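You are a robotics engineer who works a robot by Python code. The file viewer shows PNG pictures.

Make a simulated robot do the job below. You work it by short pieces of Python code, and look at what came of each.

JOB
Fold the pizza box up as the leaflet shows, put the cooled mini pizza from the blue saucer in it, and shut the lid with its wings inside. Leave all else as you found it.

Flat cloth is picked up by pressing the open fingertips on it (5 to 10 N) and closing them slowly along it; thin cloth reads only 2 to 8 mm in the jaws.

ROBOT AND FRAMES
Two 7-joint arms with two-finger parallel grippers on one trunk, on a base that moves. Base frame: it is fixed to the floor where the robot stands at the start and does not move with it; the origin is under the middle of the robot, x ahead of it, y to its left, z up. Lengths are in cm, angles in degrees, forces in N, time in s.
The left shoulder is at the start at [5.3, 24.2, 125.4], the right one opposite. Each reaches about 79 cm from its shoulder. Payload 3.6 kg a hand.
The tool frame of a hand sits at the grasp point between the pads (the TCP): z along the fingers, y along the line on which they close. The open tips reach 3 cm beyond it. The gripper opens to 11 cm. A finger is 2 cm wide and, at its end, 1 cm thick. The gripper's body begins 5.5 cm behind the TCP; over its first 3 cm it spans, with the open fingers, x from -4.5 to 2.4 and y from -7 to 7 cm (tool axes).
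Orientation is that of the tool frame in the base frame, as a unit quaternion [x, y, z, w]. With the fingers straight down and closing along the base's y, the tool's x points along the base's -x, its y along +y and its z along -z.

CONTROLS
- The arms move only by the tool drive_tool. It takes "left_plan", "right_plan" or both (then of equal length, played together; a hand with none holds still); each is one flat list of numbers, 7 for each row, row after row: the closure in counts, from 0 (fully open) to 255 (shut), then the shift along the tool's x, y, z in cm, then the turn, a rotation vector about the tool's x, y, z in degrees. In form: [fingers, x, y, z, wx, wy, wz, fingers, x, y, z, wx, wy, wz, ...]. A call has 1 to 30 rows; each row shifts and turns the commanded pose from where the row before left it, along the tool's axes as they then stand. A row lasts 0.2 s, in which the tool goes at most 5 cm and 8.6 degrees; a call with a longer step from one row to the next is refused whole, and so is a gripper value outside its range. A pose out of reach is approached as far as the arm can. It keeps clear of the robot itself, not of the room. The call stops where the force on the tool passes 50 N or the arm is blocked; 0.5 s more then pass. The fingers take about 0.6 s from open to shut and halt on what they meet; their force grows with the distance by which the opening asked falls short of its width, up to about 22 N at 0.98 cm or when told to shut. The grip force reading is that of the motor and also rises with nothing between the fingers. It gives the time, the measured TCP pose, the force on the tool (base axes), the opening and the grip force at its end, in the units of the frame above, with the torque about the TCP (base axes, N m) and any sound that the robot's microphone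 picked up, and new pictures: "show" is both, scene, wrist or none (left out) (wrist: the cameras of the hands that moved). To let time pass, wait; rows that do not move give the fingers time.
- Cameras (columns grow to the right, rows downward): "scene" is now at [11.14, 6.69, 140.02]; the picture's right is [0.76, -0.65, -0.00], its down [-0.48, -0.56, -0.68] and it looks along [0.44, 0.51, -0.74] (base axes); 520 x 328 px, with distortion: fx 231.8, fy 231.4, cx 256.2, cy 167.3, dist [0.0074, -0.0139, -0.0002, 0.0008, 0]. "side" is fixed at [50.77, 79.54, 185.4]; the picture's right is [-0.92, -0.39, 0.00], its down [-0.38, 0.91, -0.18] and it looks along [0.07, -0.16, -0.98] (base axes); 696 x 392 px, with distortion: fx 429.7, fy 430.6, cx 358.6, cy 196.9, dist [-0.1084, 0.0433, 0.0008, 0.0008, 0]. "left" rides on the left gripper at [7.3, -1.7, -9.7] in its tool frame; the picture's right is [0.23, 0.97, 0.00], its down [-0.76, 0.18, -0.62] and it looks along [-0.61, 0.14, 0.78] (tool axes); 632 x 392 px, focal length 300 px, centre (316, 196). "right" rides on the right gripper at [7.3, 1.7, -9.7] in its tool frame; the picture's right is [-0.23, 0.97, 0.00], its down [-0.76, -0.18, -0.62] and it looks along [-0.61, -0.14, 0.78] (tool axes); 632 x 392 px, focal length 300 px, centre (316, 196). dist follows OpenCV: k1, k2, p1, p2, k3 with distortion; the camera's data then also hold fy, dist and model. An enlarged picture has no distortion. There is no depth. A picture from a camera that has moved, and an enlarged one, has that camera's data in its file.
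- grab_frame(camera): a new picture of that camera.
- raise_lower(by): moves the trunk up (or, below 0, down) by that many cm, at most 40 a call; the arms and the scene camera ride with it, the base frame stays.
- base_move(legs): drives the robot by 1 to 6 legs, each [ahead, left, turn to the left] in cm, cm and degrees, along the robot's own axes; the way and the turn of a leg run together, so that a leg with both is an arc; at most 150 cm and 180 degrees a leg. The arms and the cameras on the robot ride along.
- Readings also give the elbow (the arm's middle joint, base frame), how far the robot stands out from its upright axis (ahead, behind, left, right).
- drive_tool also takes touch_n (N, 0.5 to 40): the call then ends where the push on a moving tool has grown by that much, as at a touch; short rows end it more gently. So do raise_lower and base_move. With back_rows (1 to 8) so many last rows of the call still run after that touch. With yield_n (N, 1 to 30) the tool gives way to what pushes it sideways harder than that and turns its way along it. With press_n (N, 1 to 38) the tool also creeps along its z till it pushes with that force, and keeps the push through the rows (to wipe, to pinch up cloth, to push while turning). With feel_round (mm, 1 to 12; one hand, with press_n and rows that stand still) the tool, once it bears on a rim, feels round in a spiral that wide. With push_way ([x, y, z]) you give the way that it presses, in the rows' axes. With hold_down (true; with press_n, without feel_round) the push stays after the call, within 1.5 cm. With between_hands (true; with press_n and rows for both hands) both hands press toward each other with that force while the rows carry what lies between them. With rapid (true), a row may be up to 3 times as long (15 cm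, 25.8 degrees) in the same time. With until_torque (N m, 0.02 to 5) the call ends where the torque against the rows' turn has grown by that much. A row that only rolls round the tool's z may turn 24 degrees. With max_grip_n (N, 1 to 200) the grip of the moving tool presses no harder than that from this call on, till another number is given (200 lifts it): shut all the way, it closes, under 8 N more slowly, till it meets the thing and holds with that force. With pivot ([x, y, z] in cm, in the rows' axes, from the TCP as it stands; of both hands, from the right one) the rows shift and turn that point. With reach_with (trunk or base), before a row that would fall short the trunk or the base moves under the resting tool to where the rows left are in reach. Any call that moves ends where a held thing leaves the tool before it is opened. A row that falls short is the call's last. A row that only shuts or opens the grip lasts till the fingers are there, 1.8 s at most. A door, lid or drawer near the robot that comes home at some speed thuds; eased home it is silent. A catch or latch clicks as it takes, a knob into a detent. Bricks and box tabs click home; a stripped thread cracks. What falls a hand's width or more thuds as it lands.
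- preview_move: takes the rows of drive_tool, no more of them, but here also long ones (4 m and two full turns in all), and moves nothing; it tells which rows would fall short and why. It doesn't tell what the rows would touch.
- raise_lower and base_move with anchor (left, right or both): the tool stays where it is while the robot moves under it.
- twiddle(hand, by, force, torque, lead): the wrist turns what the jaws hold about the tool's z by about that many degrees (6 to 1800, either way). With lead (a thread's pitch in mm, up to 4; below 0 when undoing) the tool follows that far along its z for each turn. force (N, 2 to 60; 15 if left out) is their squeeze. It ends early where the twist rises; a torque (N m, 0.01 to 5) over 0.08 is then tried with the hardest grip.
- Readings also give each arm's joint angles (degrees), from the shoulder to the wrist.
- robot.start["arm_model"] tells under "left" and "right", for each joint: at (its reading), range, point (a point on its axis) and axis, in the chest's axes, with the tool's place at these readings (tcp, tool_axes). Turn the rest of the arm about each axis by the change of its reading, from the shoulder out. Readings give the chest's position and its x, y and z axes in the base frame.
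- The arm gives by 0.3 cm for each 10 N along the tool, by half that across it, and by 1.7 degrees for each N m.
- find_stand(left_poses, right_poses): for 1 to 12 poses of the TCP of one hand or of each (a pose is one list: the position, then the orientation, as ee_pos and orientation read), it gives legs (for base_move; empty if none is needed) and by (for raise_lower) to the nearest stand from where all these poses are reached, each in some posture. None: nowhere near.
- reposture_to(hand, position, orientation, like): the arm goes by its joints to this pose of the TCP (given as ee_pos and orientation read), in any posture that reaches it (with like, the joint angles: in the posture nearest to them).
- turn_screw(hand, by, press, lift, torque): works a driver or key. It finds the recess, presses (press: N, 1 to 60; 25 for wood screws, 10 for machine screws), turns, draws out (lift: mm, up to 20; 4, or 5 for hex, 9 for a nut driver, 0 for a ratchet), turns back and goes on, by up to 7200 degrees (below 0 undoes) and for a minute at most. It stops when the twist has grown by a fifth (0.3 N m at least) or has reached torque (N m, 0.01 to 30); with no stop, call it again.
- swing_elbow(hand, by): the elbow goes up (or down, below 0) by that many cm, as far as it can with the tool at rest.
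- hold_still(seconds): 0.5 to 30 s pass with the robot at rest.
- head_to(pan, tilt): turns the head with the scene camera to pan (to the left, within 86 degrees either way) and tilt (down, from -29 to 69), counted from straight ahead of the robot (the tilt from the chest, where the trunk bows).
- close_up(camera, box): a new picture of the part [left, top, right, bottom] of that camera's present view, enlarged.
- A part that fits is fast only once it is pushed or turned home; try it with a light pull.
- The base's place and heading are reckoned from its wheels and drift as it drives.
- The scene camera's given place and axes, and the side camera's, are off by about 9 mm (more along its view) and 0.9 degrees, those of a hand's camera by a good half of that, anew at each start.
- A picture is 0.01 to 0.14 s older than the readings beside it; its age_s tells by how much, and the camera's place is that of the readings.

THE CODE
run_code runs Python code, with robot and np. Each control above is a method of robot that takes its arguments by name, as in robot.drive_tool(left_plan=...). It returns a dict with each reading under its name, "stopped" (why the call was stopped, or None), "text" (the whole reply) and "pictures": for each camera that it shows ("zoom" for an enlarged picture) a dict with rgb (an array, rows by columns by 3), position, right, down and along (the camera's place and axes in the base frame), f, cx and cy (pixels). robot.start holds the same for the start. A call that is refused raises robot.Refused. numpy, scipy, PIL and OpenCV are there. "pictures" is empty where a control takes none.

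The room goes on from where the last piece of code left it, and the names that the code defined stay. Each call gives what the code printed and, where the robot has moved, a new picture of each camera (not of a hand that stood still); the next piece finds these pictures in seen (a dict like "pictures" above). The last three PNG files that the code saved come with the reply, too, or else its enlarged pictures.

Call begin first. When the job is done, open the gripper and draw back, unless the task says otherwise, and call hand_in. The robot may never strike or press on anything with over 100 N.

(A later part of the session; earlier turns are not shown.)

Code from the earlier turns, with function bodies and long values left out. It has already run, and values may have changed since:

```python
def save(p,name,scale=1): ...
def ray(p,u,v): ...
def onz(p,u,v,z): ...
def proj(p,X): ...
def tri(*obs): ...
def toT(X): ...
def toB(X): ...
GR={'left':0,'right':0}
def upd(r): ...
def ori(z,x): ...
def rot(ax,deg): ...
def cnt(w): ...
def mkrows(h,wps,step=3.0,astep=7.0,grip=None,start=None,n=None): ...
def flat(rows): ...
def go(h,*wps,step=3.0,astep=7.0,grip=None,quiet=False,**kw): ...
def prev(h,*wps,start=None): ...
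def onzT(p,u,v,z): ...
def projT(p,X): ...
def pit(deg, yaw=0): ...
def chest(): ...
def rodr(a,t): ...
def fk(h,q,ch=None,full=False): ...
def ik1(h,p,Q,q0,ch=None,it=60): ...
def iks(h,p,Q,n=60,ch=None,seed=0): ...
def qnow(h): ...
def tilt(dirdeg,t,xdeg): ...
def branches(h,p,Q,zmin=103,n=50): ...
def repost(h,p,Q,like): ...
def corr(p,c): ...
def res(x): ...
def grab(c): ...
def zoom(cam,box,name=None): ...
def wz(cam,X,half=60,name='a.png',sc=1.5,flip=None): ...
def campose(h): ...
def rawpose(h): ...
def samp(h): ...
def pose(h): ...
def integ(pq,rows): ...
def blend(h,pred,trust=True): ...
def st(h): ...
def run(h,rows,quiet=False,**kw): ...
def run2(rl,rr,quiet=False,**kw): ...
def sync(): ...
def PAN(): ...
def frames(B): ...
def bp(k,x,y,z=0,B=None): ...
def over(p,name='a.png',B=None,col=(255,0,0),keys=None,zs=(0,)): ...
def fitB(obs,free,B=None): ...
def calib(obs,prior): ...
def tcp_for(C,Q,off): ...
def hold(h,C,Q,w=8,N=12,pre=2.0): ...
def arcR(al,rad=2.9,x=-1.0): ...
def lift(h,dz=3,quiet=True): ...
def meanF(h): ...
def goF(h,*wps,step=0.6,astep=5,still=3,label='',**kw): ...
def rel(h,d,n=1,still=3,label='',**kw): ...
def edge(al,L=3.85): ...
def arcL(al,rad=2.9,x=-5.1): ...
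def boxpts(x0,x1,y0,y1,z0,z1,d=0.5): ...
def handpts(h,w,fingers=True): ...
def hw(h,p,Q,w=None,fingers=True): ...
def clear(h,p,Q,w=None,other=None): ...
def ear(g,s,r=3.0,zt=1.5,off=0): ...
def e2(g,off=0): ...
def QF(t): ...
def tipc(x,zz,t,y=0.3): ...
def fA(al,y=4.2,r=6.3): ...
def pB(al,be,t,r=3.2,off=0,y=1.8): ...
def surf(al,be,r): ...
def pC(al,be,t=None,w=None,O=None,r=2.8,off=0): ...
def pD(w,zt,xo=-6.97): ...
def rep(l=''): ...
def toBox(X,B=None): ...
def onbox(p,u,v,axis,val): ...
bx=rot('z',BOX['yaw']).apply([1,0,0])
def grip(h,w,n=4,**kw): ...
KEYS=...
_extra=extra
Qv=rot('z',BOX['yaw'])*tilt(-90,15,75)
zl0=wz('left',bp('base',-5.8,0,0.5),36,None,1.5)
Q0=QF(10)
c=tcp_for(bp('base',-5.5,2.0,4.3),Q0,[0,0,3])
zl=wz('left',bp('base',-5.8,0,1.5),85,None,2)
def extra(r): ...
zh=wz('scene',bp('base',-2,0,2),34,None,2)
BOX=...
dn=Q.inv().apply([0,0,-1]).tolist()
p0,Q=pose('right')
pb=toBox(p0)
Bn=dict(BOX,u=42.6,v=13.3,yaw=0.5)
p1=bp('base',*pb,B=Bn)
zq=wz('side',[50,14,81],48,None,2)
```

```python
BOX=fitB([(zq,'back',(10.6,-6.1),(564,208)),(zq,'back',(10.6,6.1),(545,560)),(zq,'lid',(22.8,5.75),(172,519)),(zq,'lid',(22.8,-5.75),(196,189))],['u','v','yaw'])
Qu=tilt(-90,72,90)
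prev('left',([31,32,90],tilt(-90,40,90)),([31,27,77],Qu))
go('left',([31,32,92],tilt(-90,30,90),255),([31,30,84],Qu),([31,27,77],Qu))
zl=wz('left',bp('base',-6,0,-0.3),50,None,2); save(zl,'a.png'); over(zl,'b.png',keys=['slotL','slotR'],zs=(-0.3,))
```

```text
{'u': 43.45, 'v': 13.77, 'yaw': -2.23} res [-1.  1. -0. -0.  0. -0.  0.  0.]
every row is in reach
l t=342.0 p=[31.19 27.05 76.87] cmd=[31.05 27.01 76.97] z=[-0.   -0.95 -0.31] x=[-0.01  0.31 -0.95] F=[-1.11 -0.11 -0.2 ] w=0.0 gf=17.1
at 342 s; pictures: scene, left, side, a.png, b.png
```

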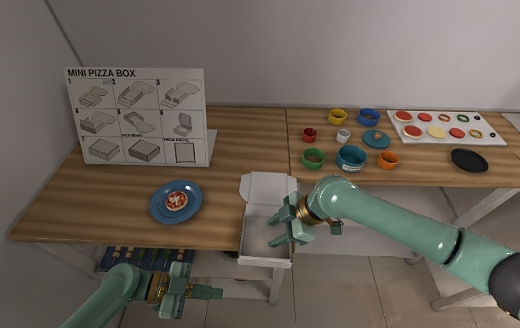

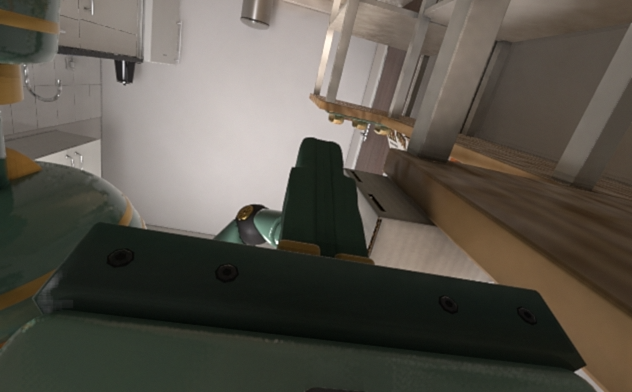

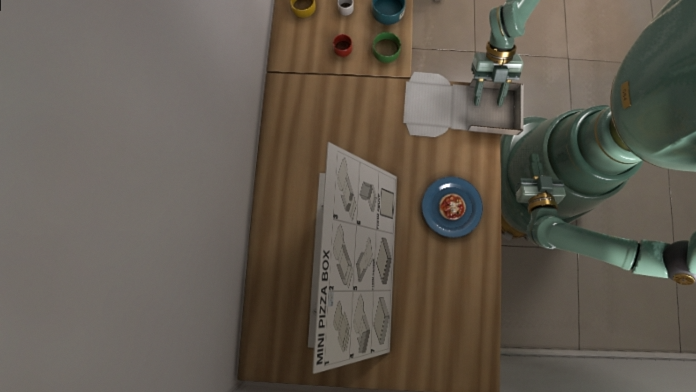

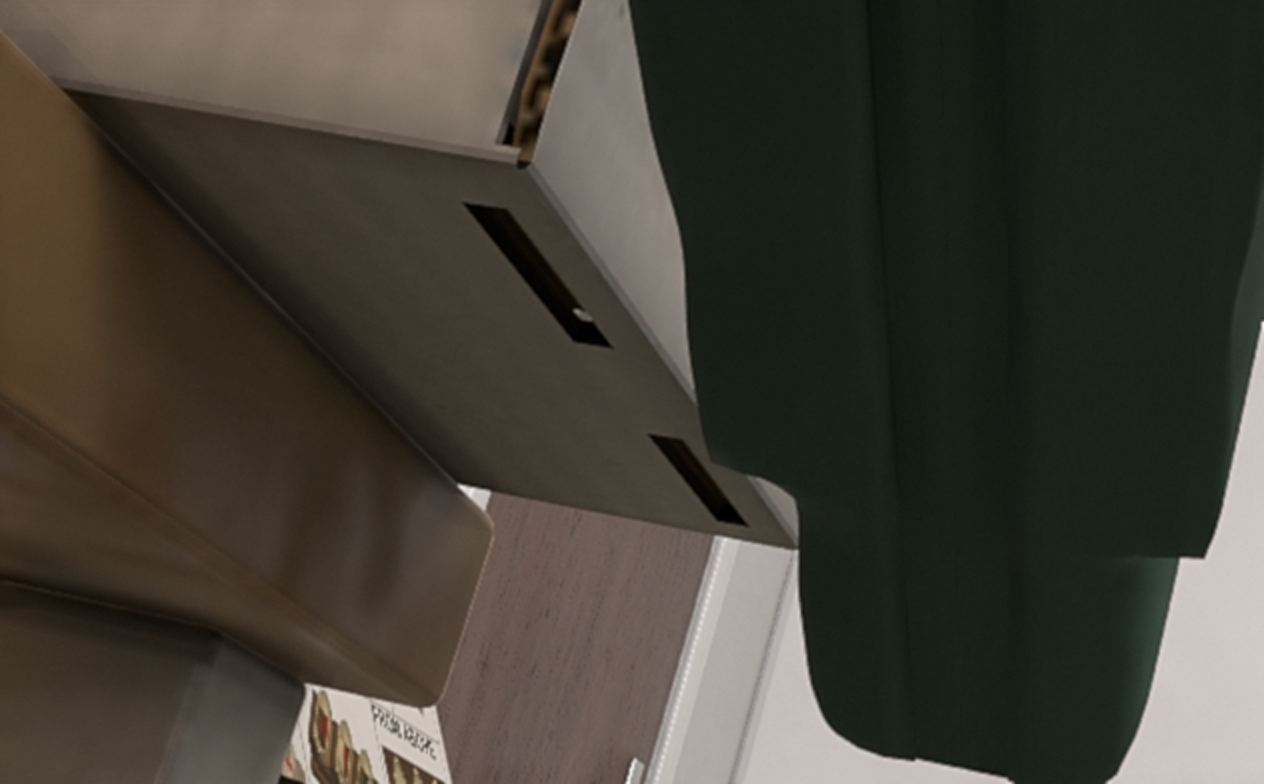

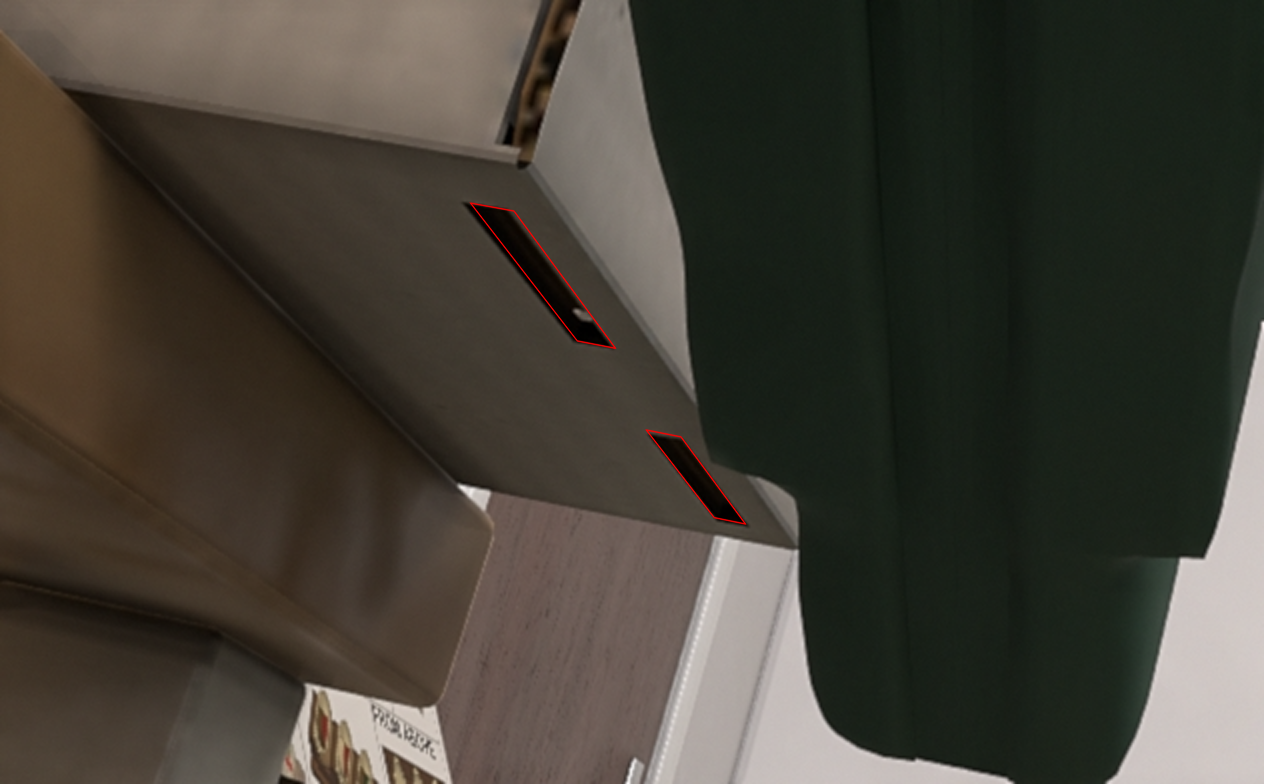

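```python
def bright(z,name,g=0.45,gain=1.0):
    im=(np.clip(z['rgb']/255.*gain,0,1)**g*255).astype(np.uint8); save(im,name); return dict(z,rgb=im)
zl=wz('left',bp('base',-6,2.5,-0.3),22,None,2); zb_=bright(zl,'a.png',0.5,3.0)
over(zb_,'b.png',keys=['slotL','slotR'],zs=(-0.3,0))
```

```text
at 342 s; pictures: a.png, b.png
```

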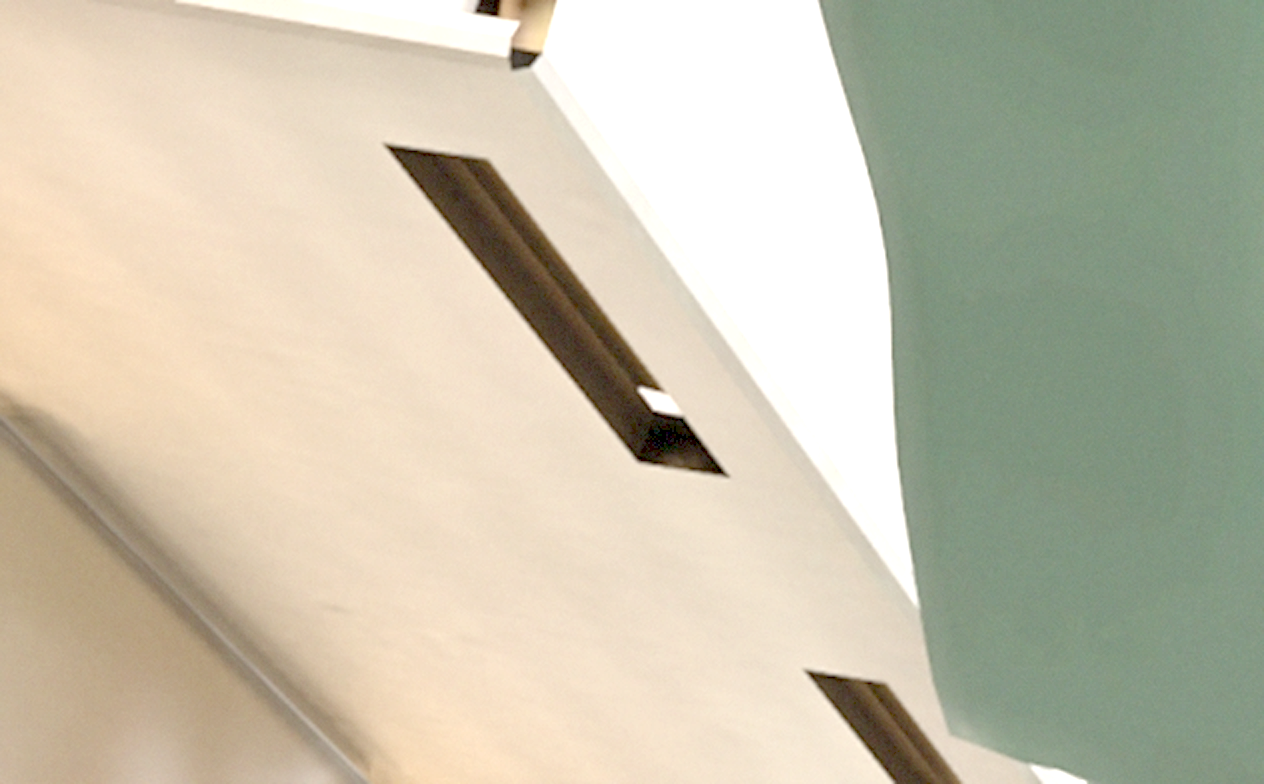

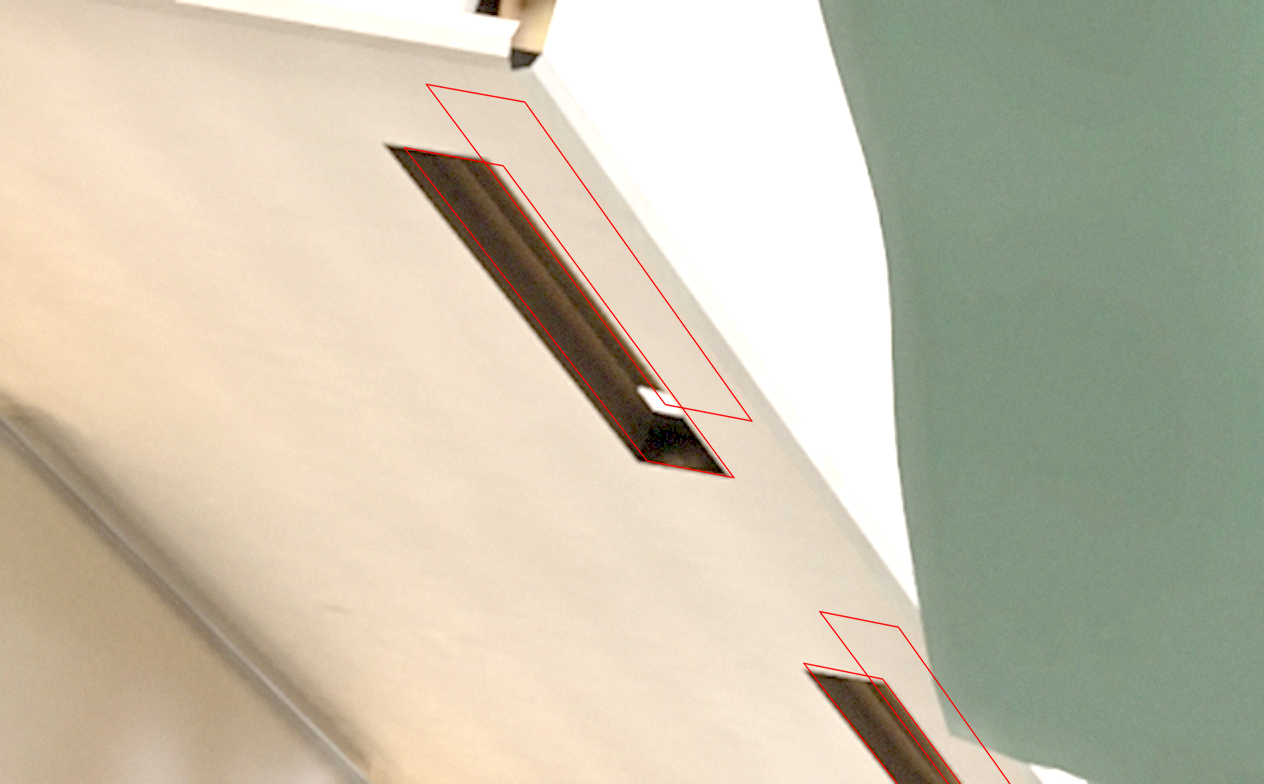

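```python
go('left',([31,30,84],Qu),([33,30,93],tilt(-90,20,90)),quiet=True)
YC=3.0
def pE(xi,w,zt=0.45,t=-10): return tcp_for(bp('base',xi,YC,zt),QF(t),[0,w/2,3]),QF(t)
print(clear('left',*pE(-5.78,1.7),1.7))
p_,Q_=pE(-5.0,3.2)
go('left',(p_+[0.5,1,8],Q_,cnt(3.2)),(p_+[0,0,4],Q_),quiet=True)
goF('left',(p_,Q_),step=0.8); rep()
p_,Q_=pE(-5.55,2.1); goF('left',(p_,Q_,cnt(2.1))); rep()
zl=wz('left',bp('base',-5.5,4,1.5),80,None); save(zl,'c.png')
p_,Q_=pE(-5.75,1.75); goF('left',(p_,Q_,cnt(1.72))); rep()
zl=wz('left',bp('base',-5.5,4,1.5),80,None); save(zl,'a.png')
```

```text
(2.5, 88.1)
 l [37.54 16.98 83.8 ] cmd [37.52 17.   83.96] F [ 0.19 -0.33  0.  ] other [0.72 0.65 9.72] 
    w 3.19 0.0 [0.0, -0.03, -0.04]
 l [37.38 17.05 83.84] cmd [37.48 17.01 83.9 ] F [-0.15  0.4   0.18] other [0.73 0.26 9.57] 
    w 2.12 0.1 [0.0, 0.01, 0.0]
 l [37.51 17.13 83.84] cmd [37.49 17.04 83.87] F [-1.18  0.84  0.22] other [1.08 0.72 9.64] 
    w 1.74 0.7 [-0.01, 0.0, -0.03]
at 350 s; pictures: scene, left, side, c.png, a.png
```

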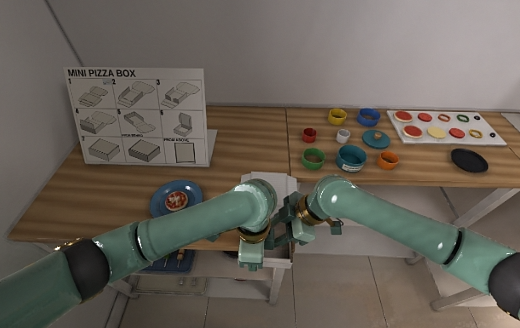

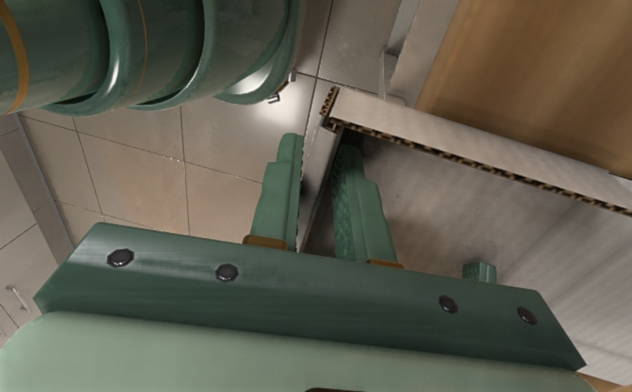

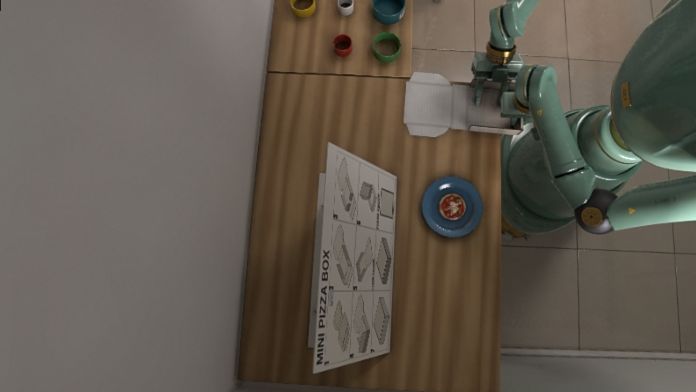

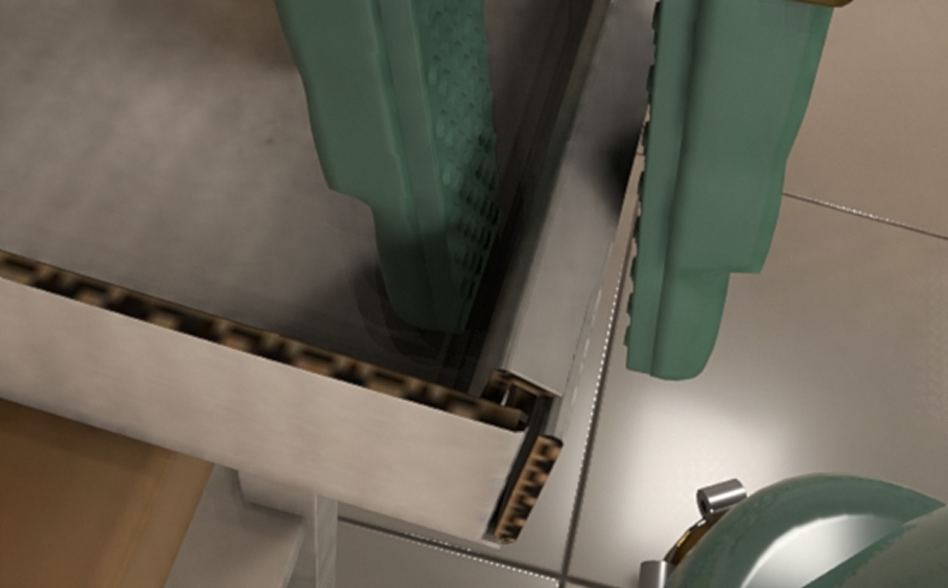

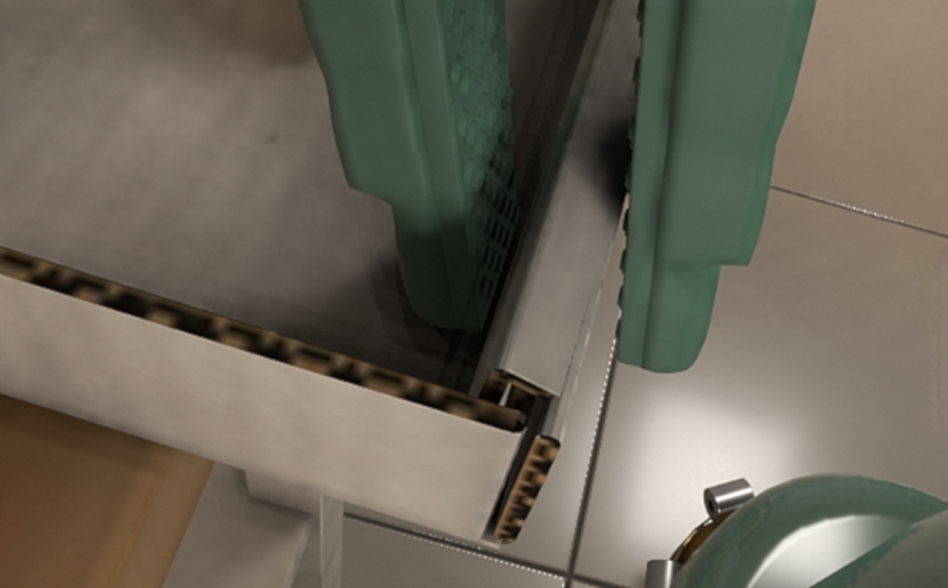

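```python
for wc,dx in((1.38,0.0),(1.0,0.04),(0.0,0.03)):
    p,q=pose('left'); goF('left',(p-bx*dx,q,cnt(wc)),still=5); rep(wc)
zl=wz('left',bp('base',-5.5,4,1.5),80,None); save(zl,'a.png')
```

```text
l [37.53 17.13 83.86] cmd [37.49 17.04 83.87] F [-2.82  0.5   0.43] other [1.34 0.47 9.18] 
1.38    w 1.5 4.8 [0.05, -0.07, -0.05]
 l [37.46 17.12 83.88] cmd [37.45 17.04 83.87] F [-2.71  0.29  1.27] other [1.65 0.26 9.06] 
1.0    w 1.35 7.0 [0.06, -0.11, -0.02]
 l [37.39 16.92 83.95] cmd [37.41 17.01 83.89] F [-1.9   0.48  1.09] other [1.78 0.18 9.08] 
0.0    w 1.23 22.0 [0.19, -0.56, -0.08]
at 354 s; pictures: scene, left, side, a.png
```

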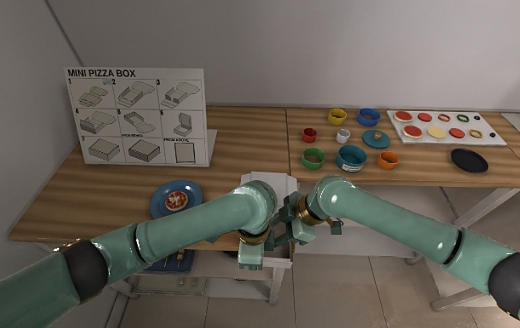

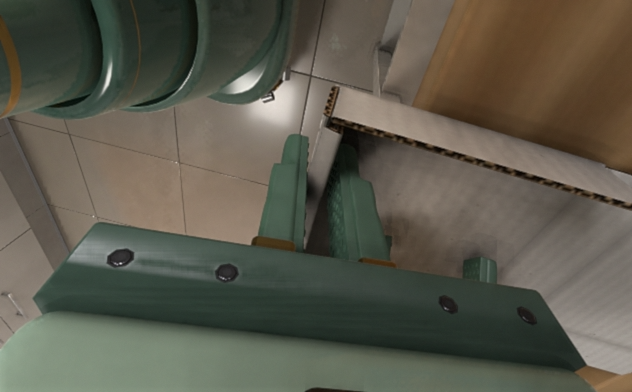

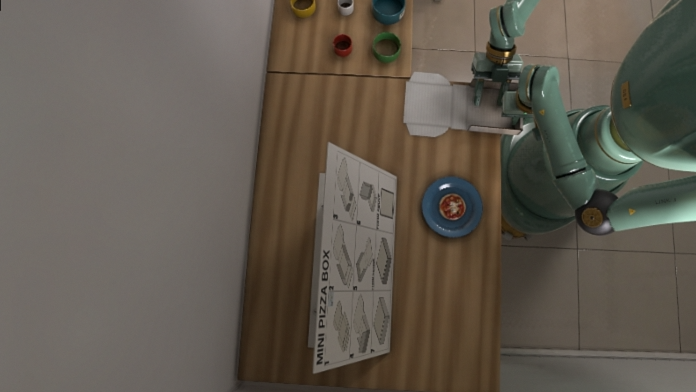

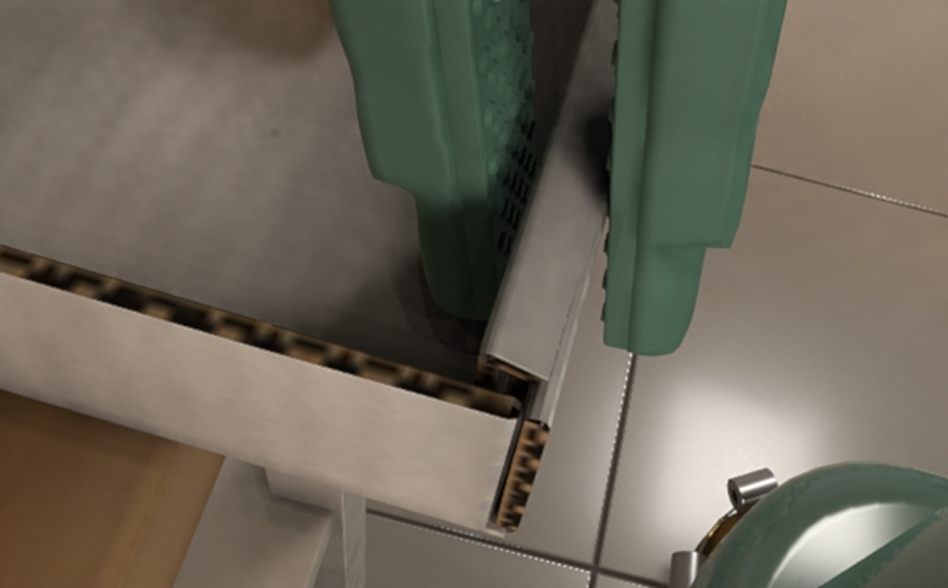

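```python
grip('left',0.95); grip('left',1.3); grip('left',1.65); grip('left',2.0)
zl=wz('left',bp('base',-5.5,4,1.5),80,None); save(zl,'c.png')
p,q=pose('left'); go('left',(p+bx*0.3,q,cnt(3)),(p+bx*0.3+[0,0,6],q),step=1.2,quiet=True)
go('left',([33,30,93],tilt(-90,20,90),255),([31,30,84],Qu),([31.5,27,75],Qu),([32,19,74],Qu),quiet=True)
zl=wz('left',bp('base',-6,2.5,-0.3),33,None,2); zb_=bright(zl,'a.png',0.5,3.0)
over(zb_,'b.png',keys=['slotL','slotR'],zs=(-0.3,0))
```

```text
grip 0.95 -> 1.35 8.9 [-2.37 -0.    0.8 ]
grip 1.3 -> 1.43 2.7 [-1.68  0.16  0.38]
grip 1.65 -> 1.65 0.2 [-0.81  0.18  0.23]
grip 2.0 -> 1.95 0.0 [-0.33  0.07  0.  ]
at 365 s; pictures: scene, left, side, c.png, a.png, b.png
```

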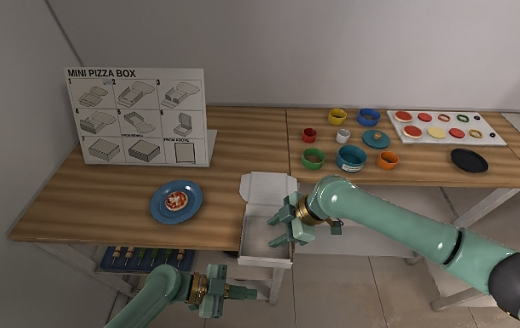

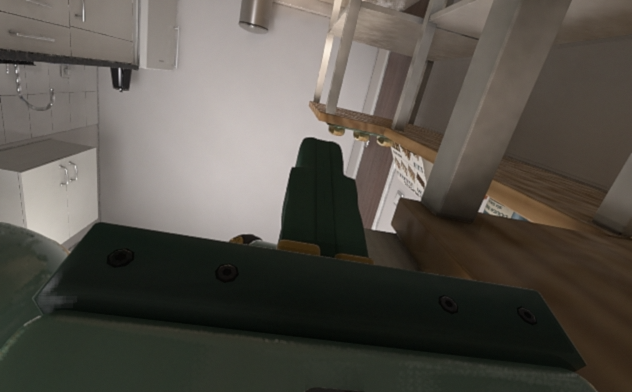

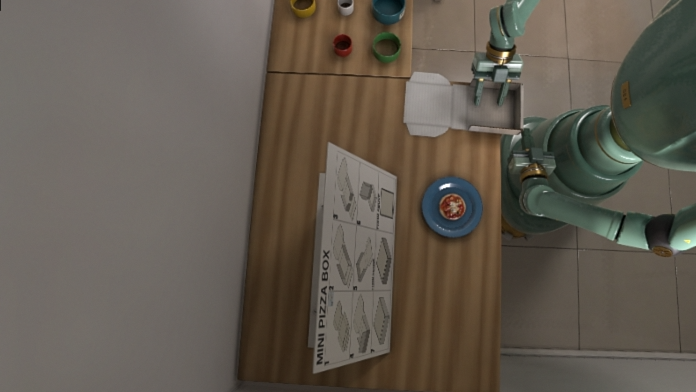

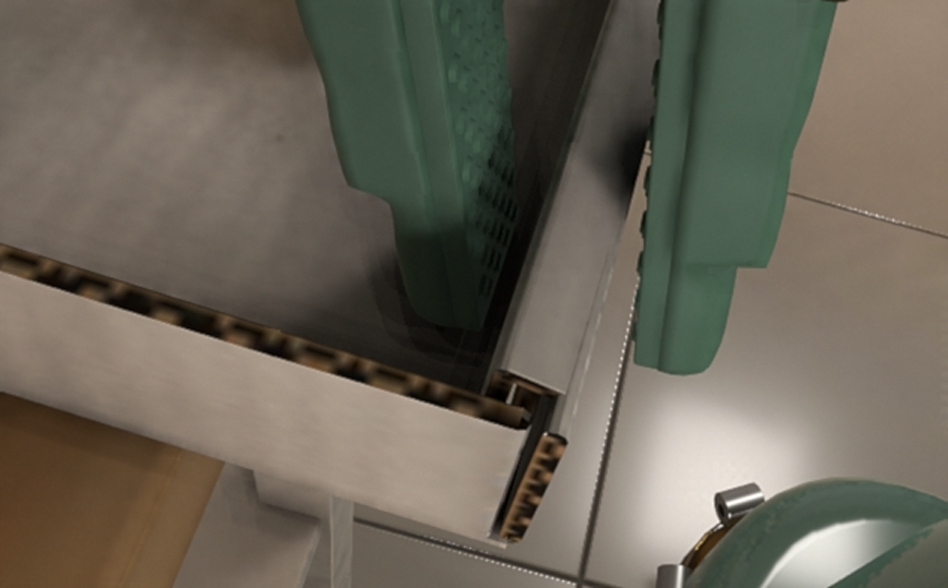

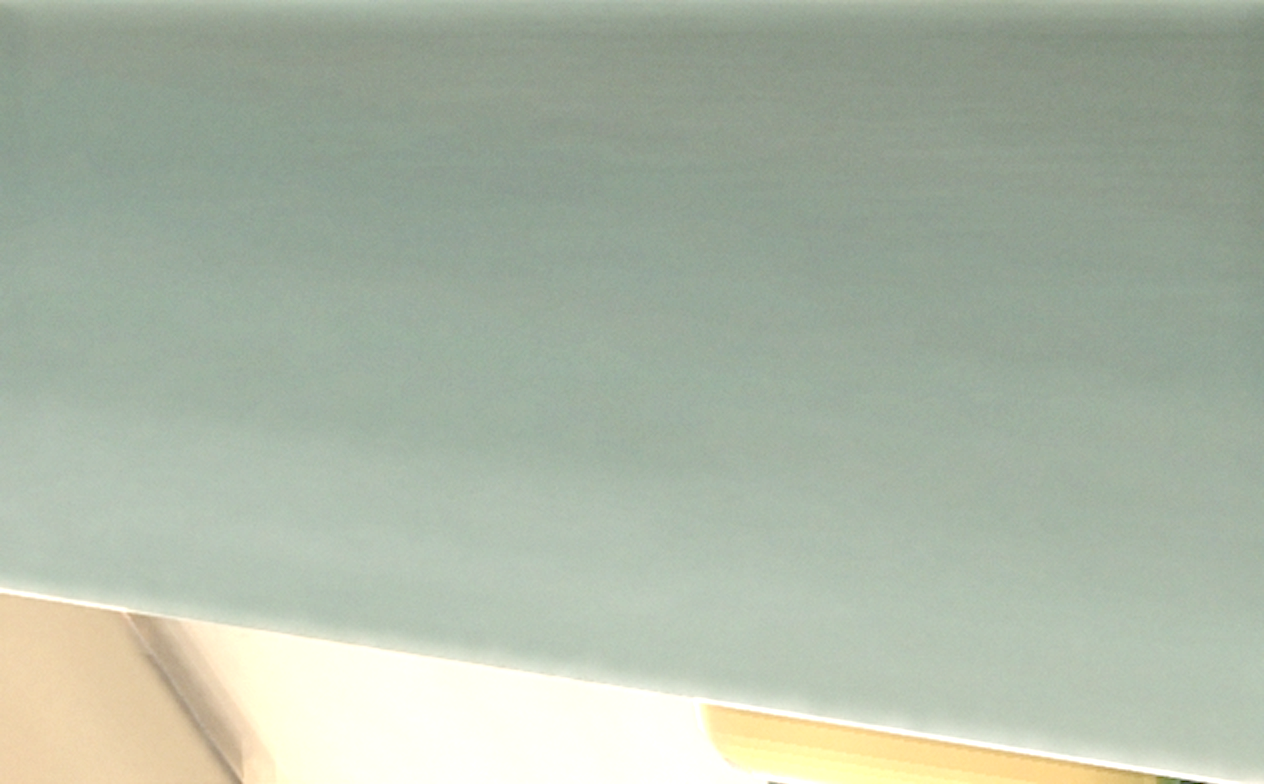

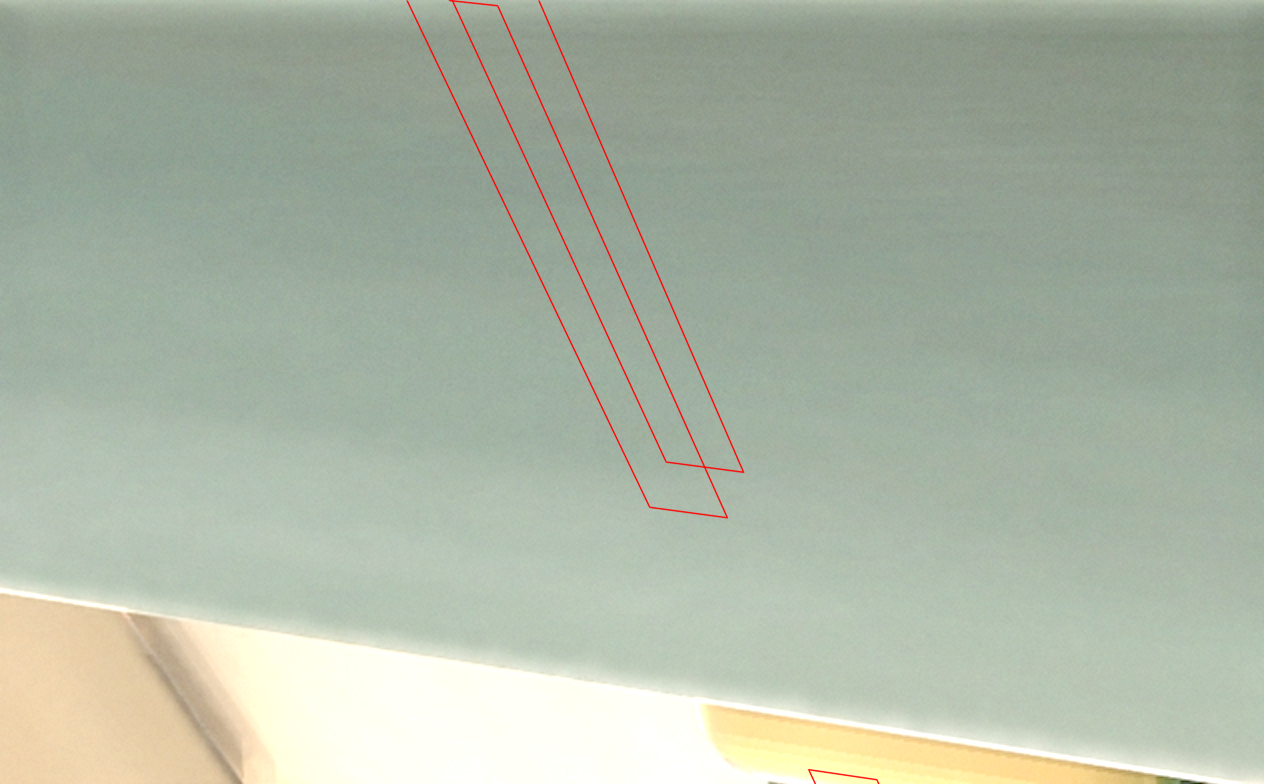

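```python
go('left',([32,26,76],Qu),([32,25.5,77.3],Qu),quiet=True)
zl=wz('left',bp('base',-6,2.8,-0.3),30,None,2); zb_=bright(zl,'a.png',0.5,3.5)
over(zb_,'b.png',keys=['slotL','slotR'],zs=(-0.3,0)); print(toBox(toT(zl['position'])))
```

```text
[-14.36  23.13  -7.05]
at 366 s; pictures: scene, left, side, a.png, b.png
```

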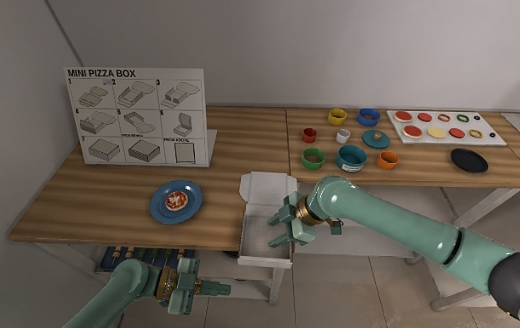

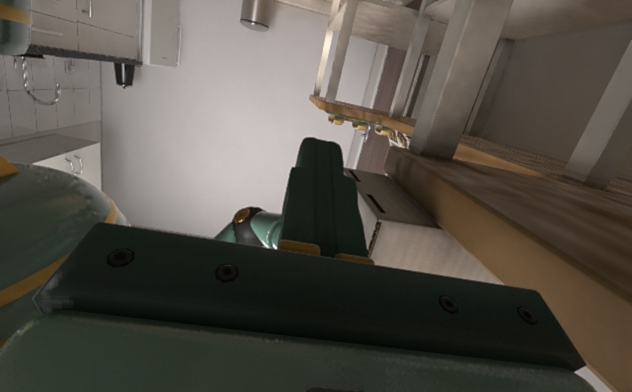

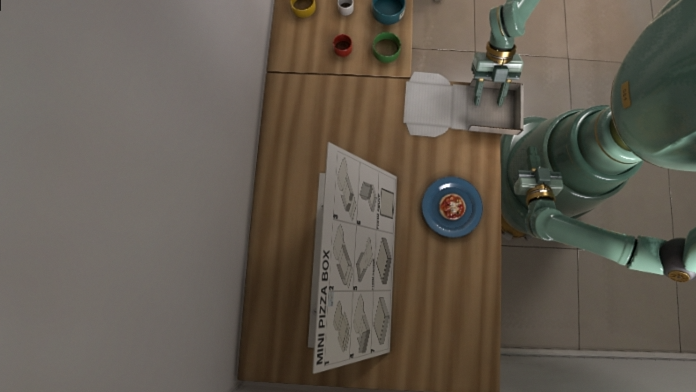

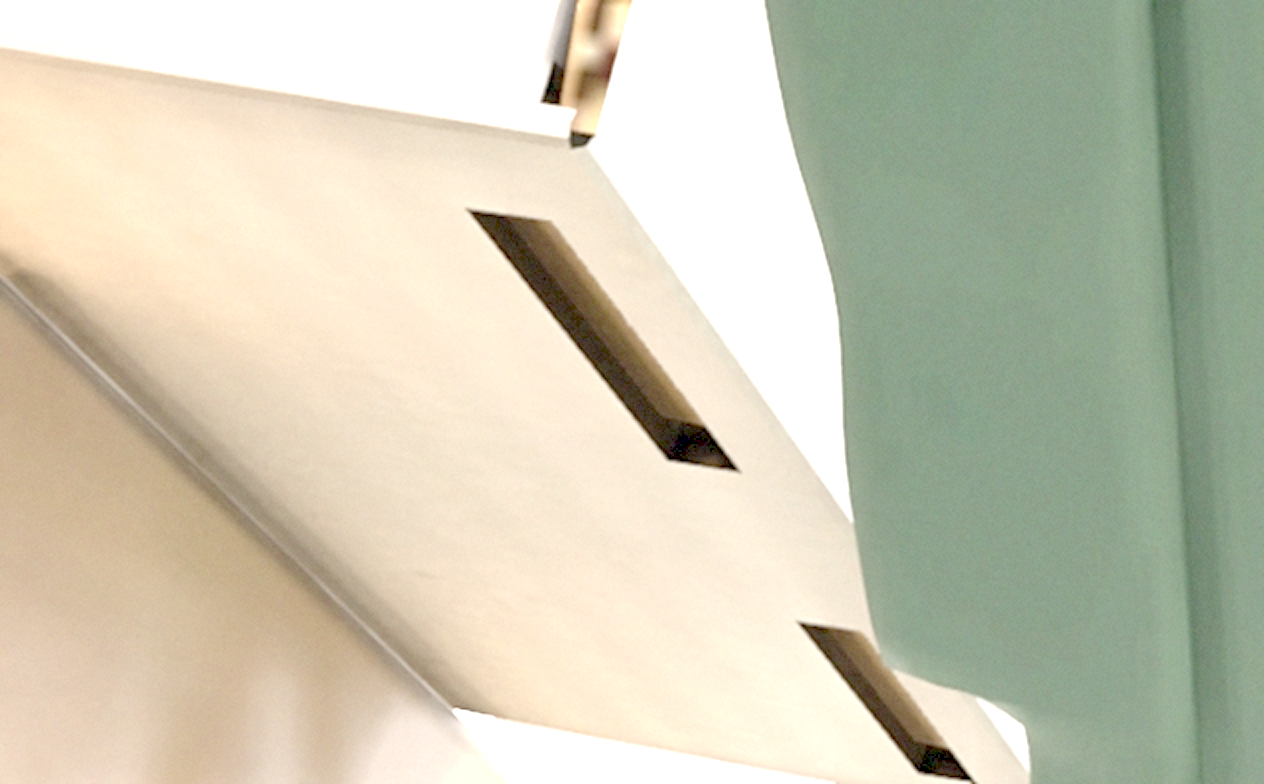

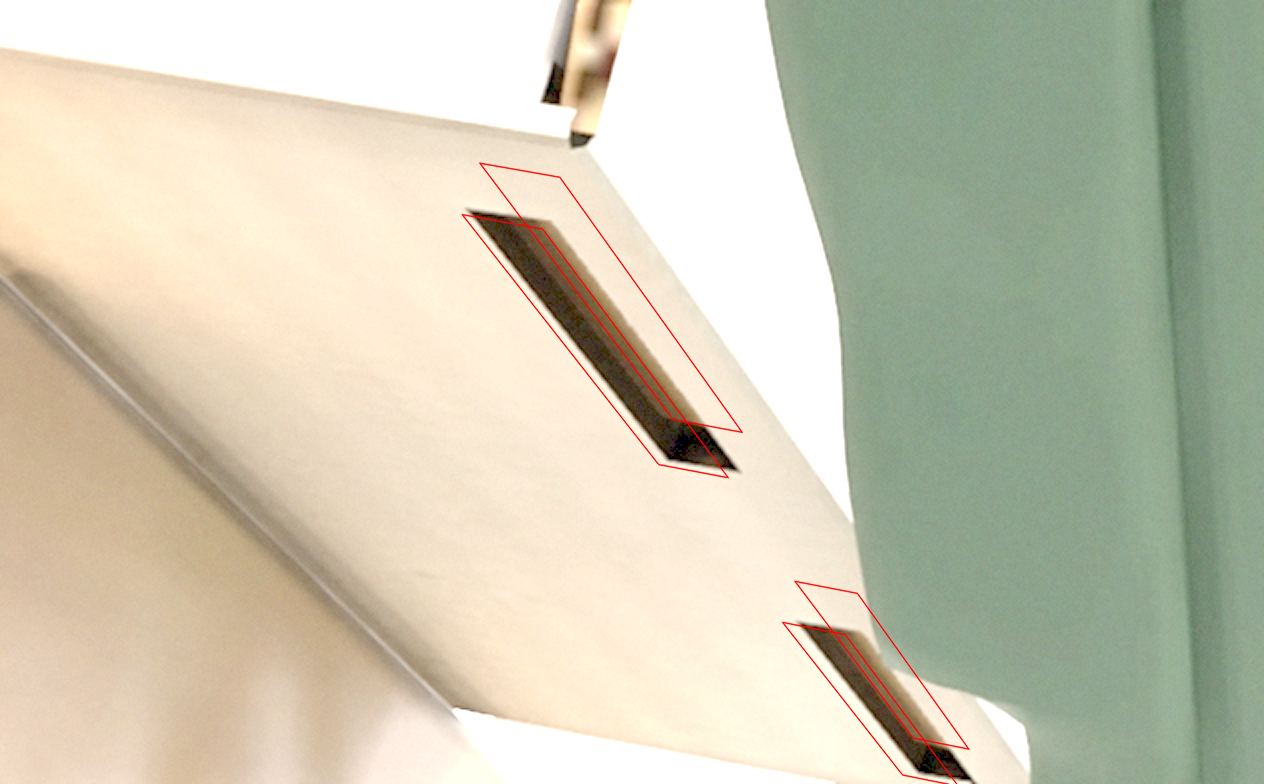

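```python
go('left',([31,30,84],Qu),([33,30,93],tilt(-90,20,90)),quiet=True)
Q=pose('right')[1]
run('right',[[GR['right'],0,0,0,0,0,0]]*8,press_n=28,push_way=Q.inv().apply([0,0,-1]).tolist(),hold_down=True)
Q0=QF(3)
c=tcp_for(bp('base',-5.4,3.0,4.3),Q0,[0,0,3]); print(clear('left',c,Q0,0))
go('left',(c+[0,3,4],Q0,255),(c+[0,0,0.8],Q0),quiet=True)
go('left',(c+[0,0,-0.8],Q0),step=0.15,touch_n=3)
dn=Q0.inv().apply([0,0,-1]).tolist(); ims=[]
for N in(3,12,26):
    run('left',[[255,0,0,0,0,0,0]]*8,press_n=N,push_way=dn)
    zl=wz('left',bp('base',-6,5.5,3.5),45,None,1); ims.append(zl['rgb'])
save(np.concatenate(ims,0),'a.png')
lift('left',4)
run('right',[[GR['right'],0,0,0,0,0,0]]*6,press_n=8,push_way=Q.inv().apply([0,0,-1]).tolist(),hold_down=True,quiet=True)
go('left',([33,30,93],tilt(-90,20,90),255),([31,30,84],Qu),([32,25.5,77.3],Qu),quiet=True)
zl=wz('left',bp('base',-6,2.8,-0.3),30,None,2); zb_=bright(zl,'b.png',0.5,3.5)
```

```text
r t=370.1 p=[44.74 10.89 83.3 ] cmd=[44.79 10.96 82.73] z=[-0.02  0.57 -0.82] x=[ 0.03 -0.82 -0.57] F=[-2.31 -3.51 28.4 ] w=4.96 gf=0.1 
(4.2, 92.8)
   >> heard: click, click | stopped in row 10 (left hand): the force on the tool changed by as much as was asked; the commanded pose now lies on the row's line, as far along as the tool got
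   NEW {'heard': 'click, click'}
l t=374.3 p=[37.94 16.92 87.39] cmd=[37.94 16.92 87.39] z=[ 0.05 -0.   -1.  ] x=[0.04 1.   0.  ] F=[ 0.45 -0.5   0.3 ] w=0.0 gf=16.7 STOP
l t=376.1 p=[37.96 16.92 87.34] cmd=[37.96 16.9  87.27] z=[ 0.05 -0.   -1.  ] x=[0.04 1.   0.  ] F=[0.34 1.16 3.7 ] w=0.0 gf=17.6 
l t=377.9 p=[38.01 16.91 87.15] cmd=[38.03 16.84 86.83] z=[ 0.05 -0.   -1.  ] x=[0.04 1.   0.  ] F=[-1.22  3.79 16.  ] w=0.0 gf=17.0 
l t=379.8 p=[38.11 17.02 86.98] cmd=[38.17 16.92 86.46] z=[ 0.05 -0.   -1.  ] x=[0.05 1.   0.  ] F=[-2.75  5.12 25.8 ] w=0.0 gf=17.5
at 387 s; pictures: scene, left, side, a.png, b.png
```

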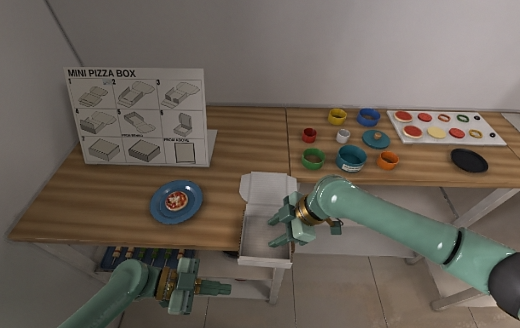

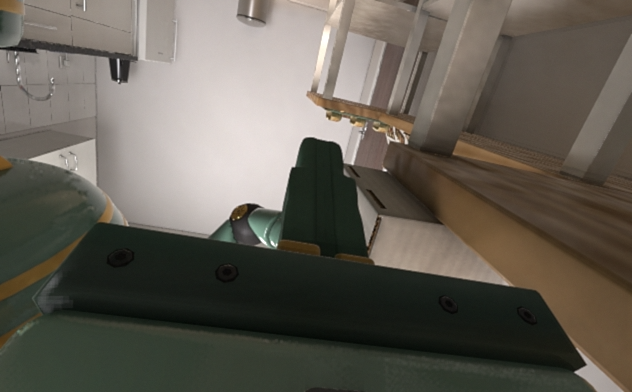

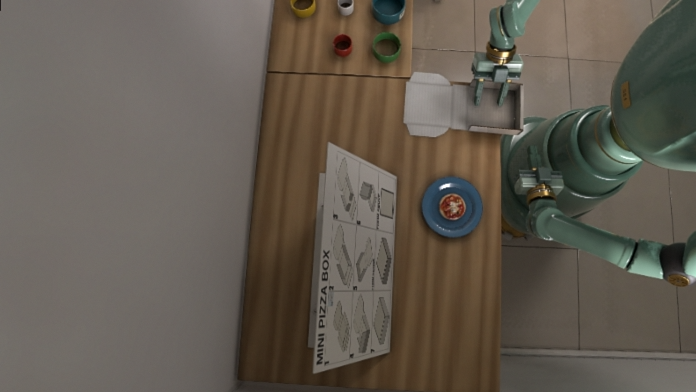

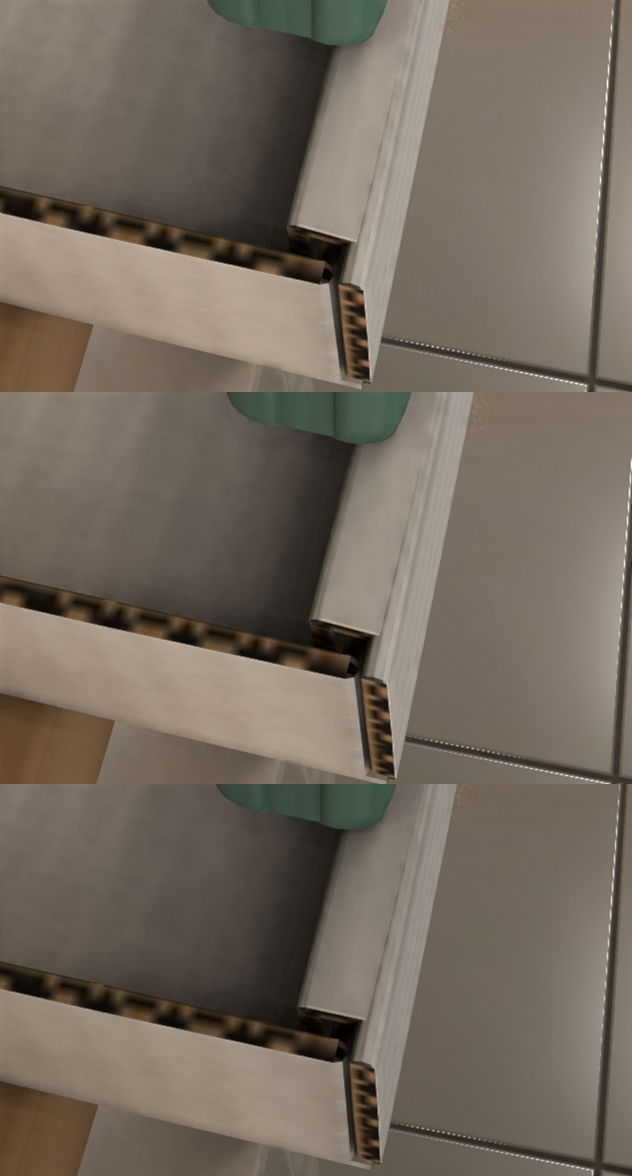

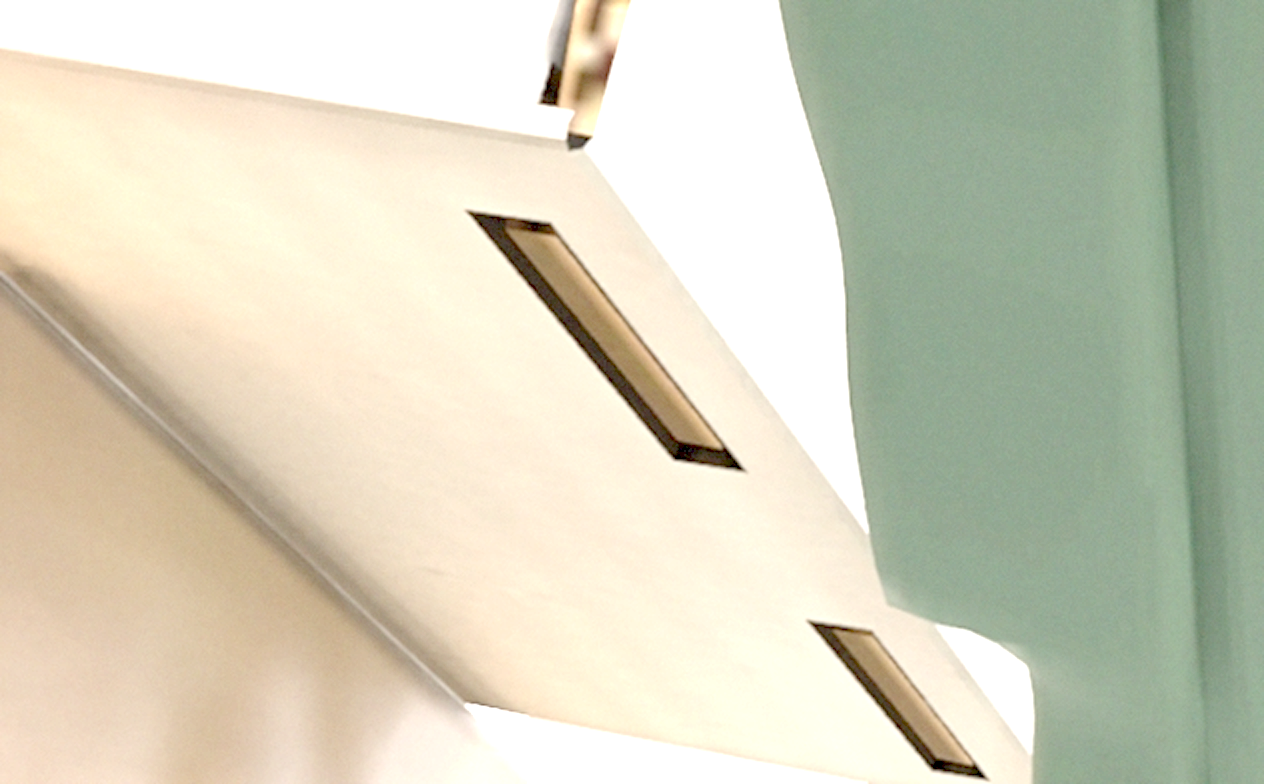

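```python
BOX.update(strip=90,inner=90,front=90)
go('left',([31,30,84],Qu),([36,30,98],tilt(-90,20,90)),quiet=True)
lift('right',6); p,q=pose('right'); go('right',(p+[0,-8,8],q),quiet=True)
r=upd(robot.raise_lower(by=-8)); extra(r); sync(); st('left'); st('right'); print(r['chest position'],r['chest axes'],r['stands out'])
zq=wz('side',[52,14,81],48,None,2); over(zq,'a.png')
zh=wz('scene',[52,14,81],70,None,2); over(zh,'b.png')
```

```text
l t=394.4 p=[35.86 30.41 89.42] cmd=[35.86 30.41 89.42] z=[-0.   -0.34 -0.94] x=[-0.01  0.94 -0.34] F=[ 0.17 -0.39  0.7 ] w=0.0 gf=17.1 
r t=394.4 p=[44.69  3.06 89.11] cmd=[44.69  3.06 89.11] z=[-0.02  0.56 -0.83] x=[ 0.02 -0.83 -0.56] F=[ 0.37  0.4  -0.2 ] w=5.01 gf=0.0 
[2.37, 17.8, 117.62] [[0.9236, 0.3496, -0.1574], [-0.354, 0.9352, 0.0], [0.1472, 0.0557, 0.9875]] [47.6, 30.4, 55.4, 53.8]
at 394 s; pictures: scene, right, left, side, a.png, b.png
```

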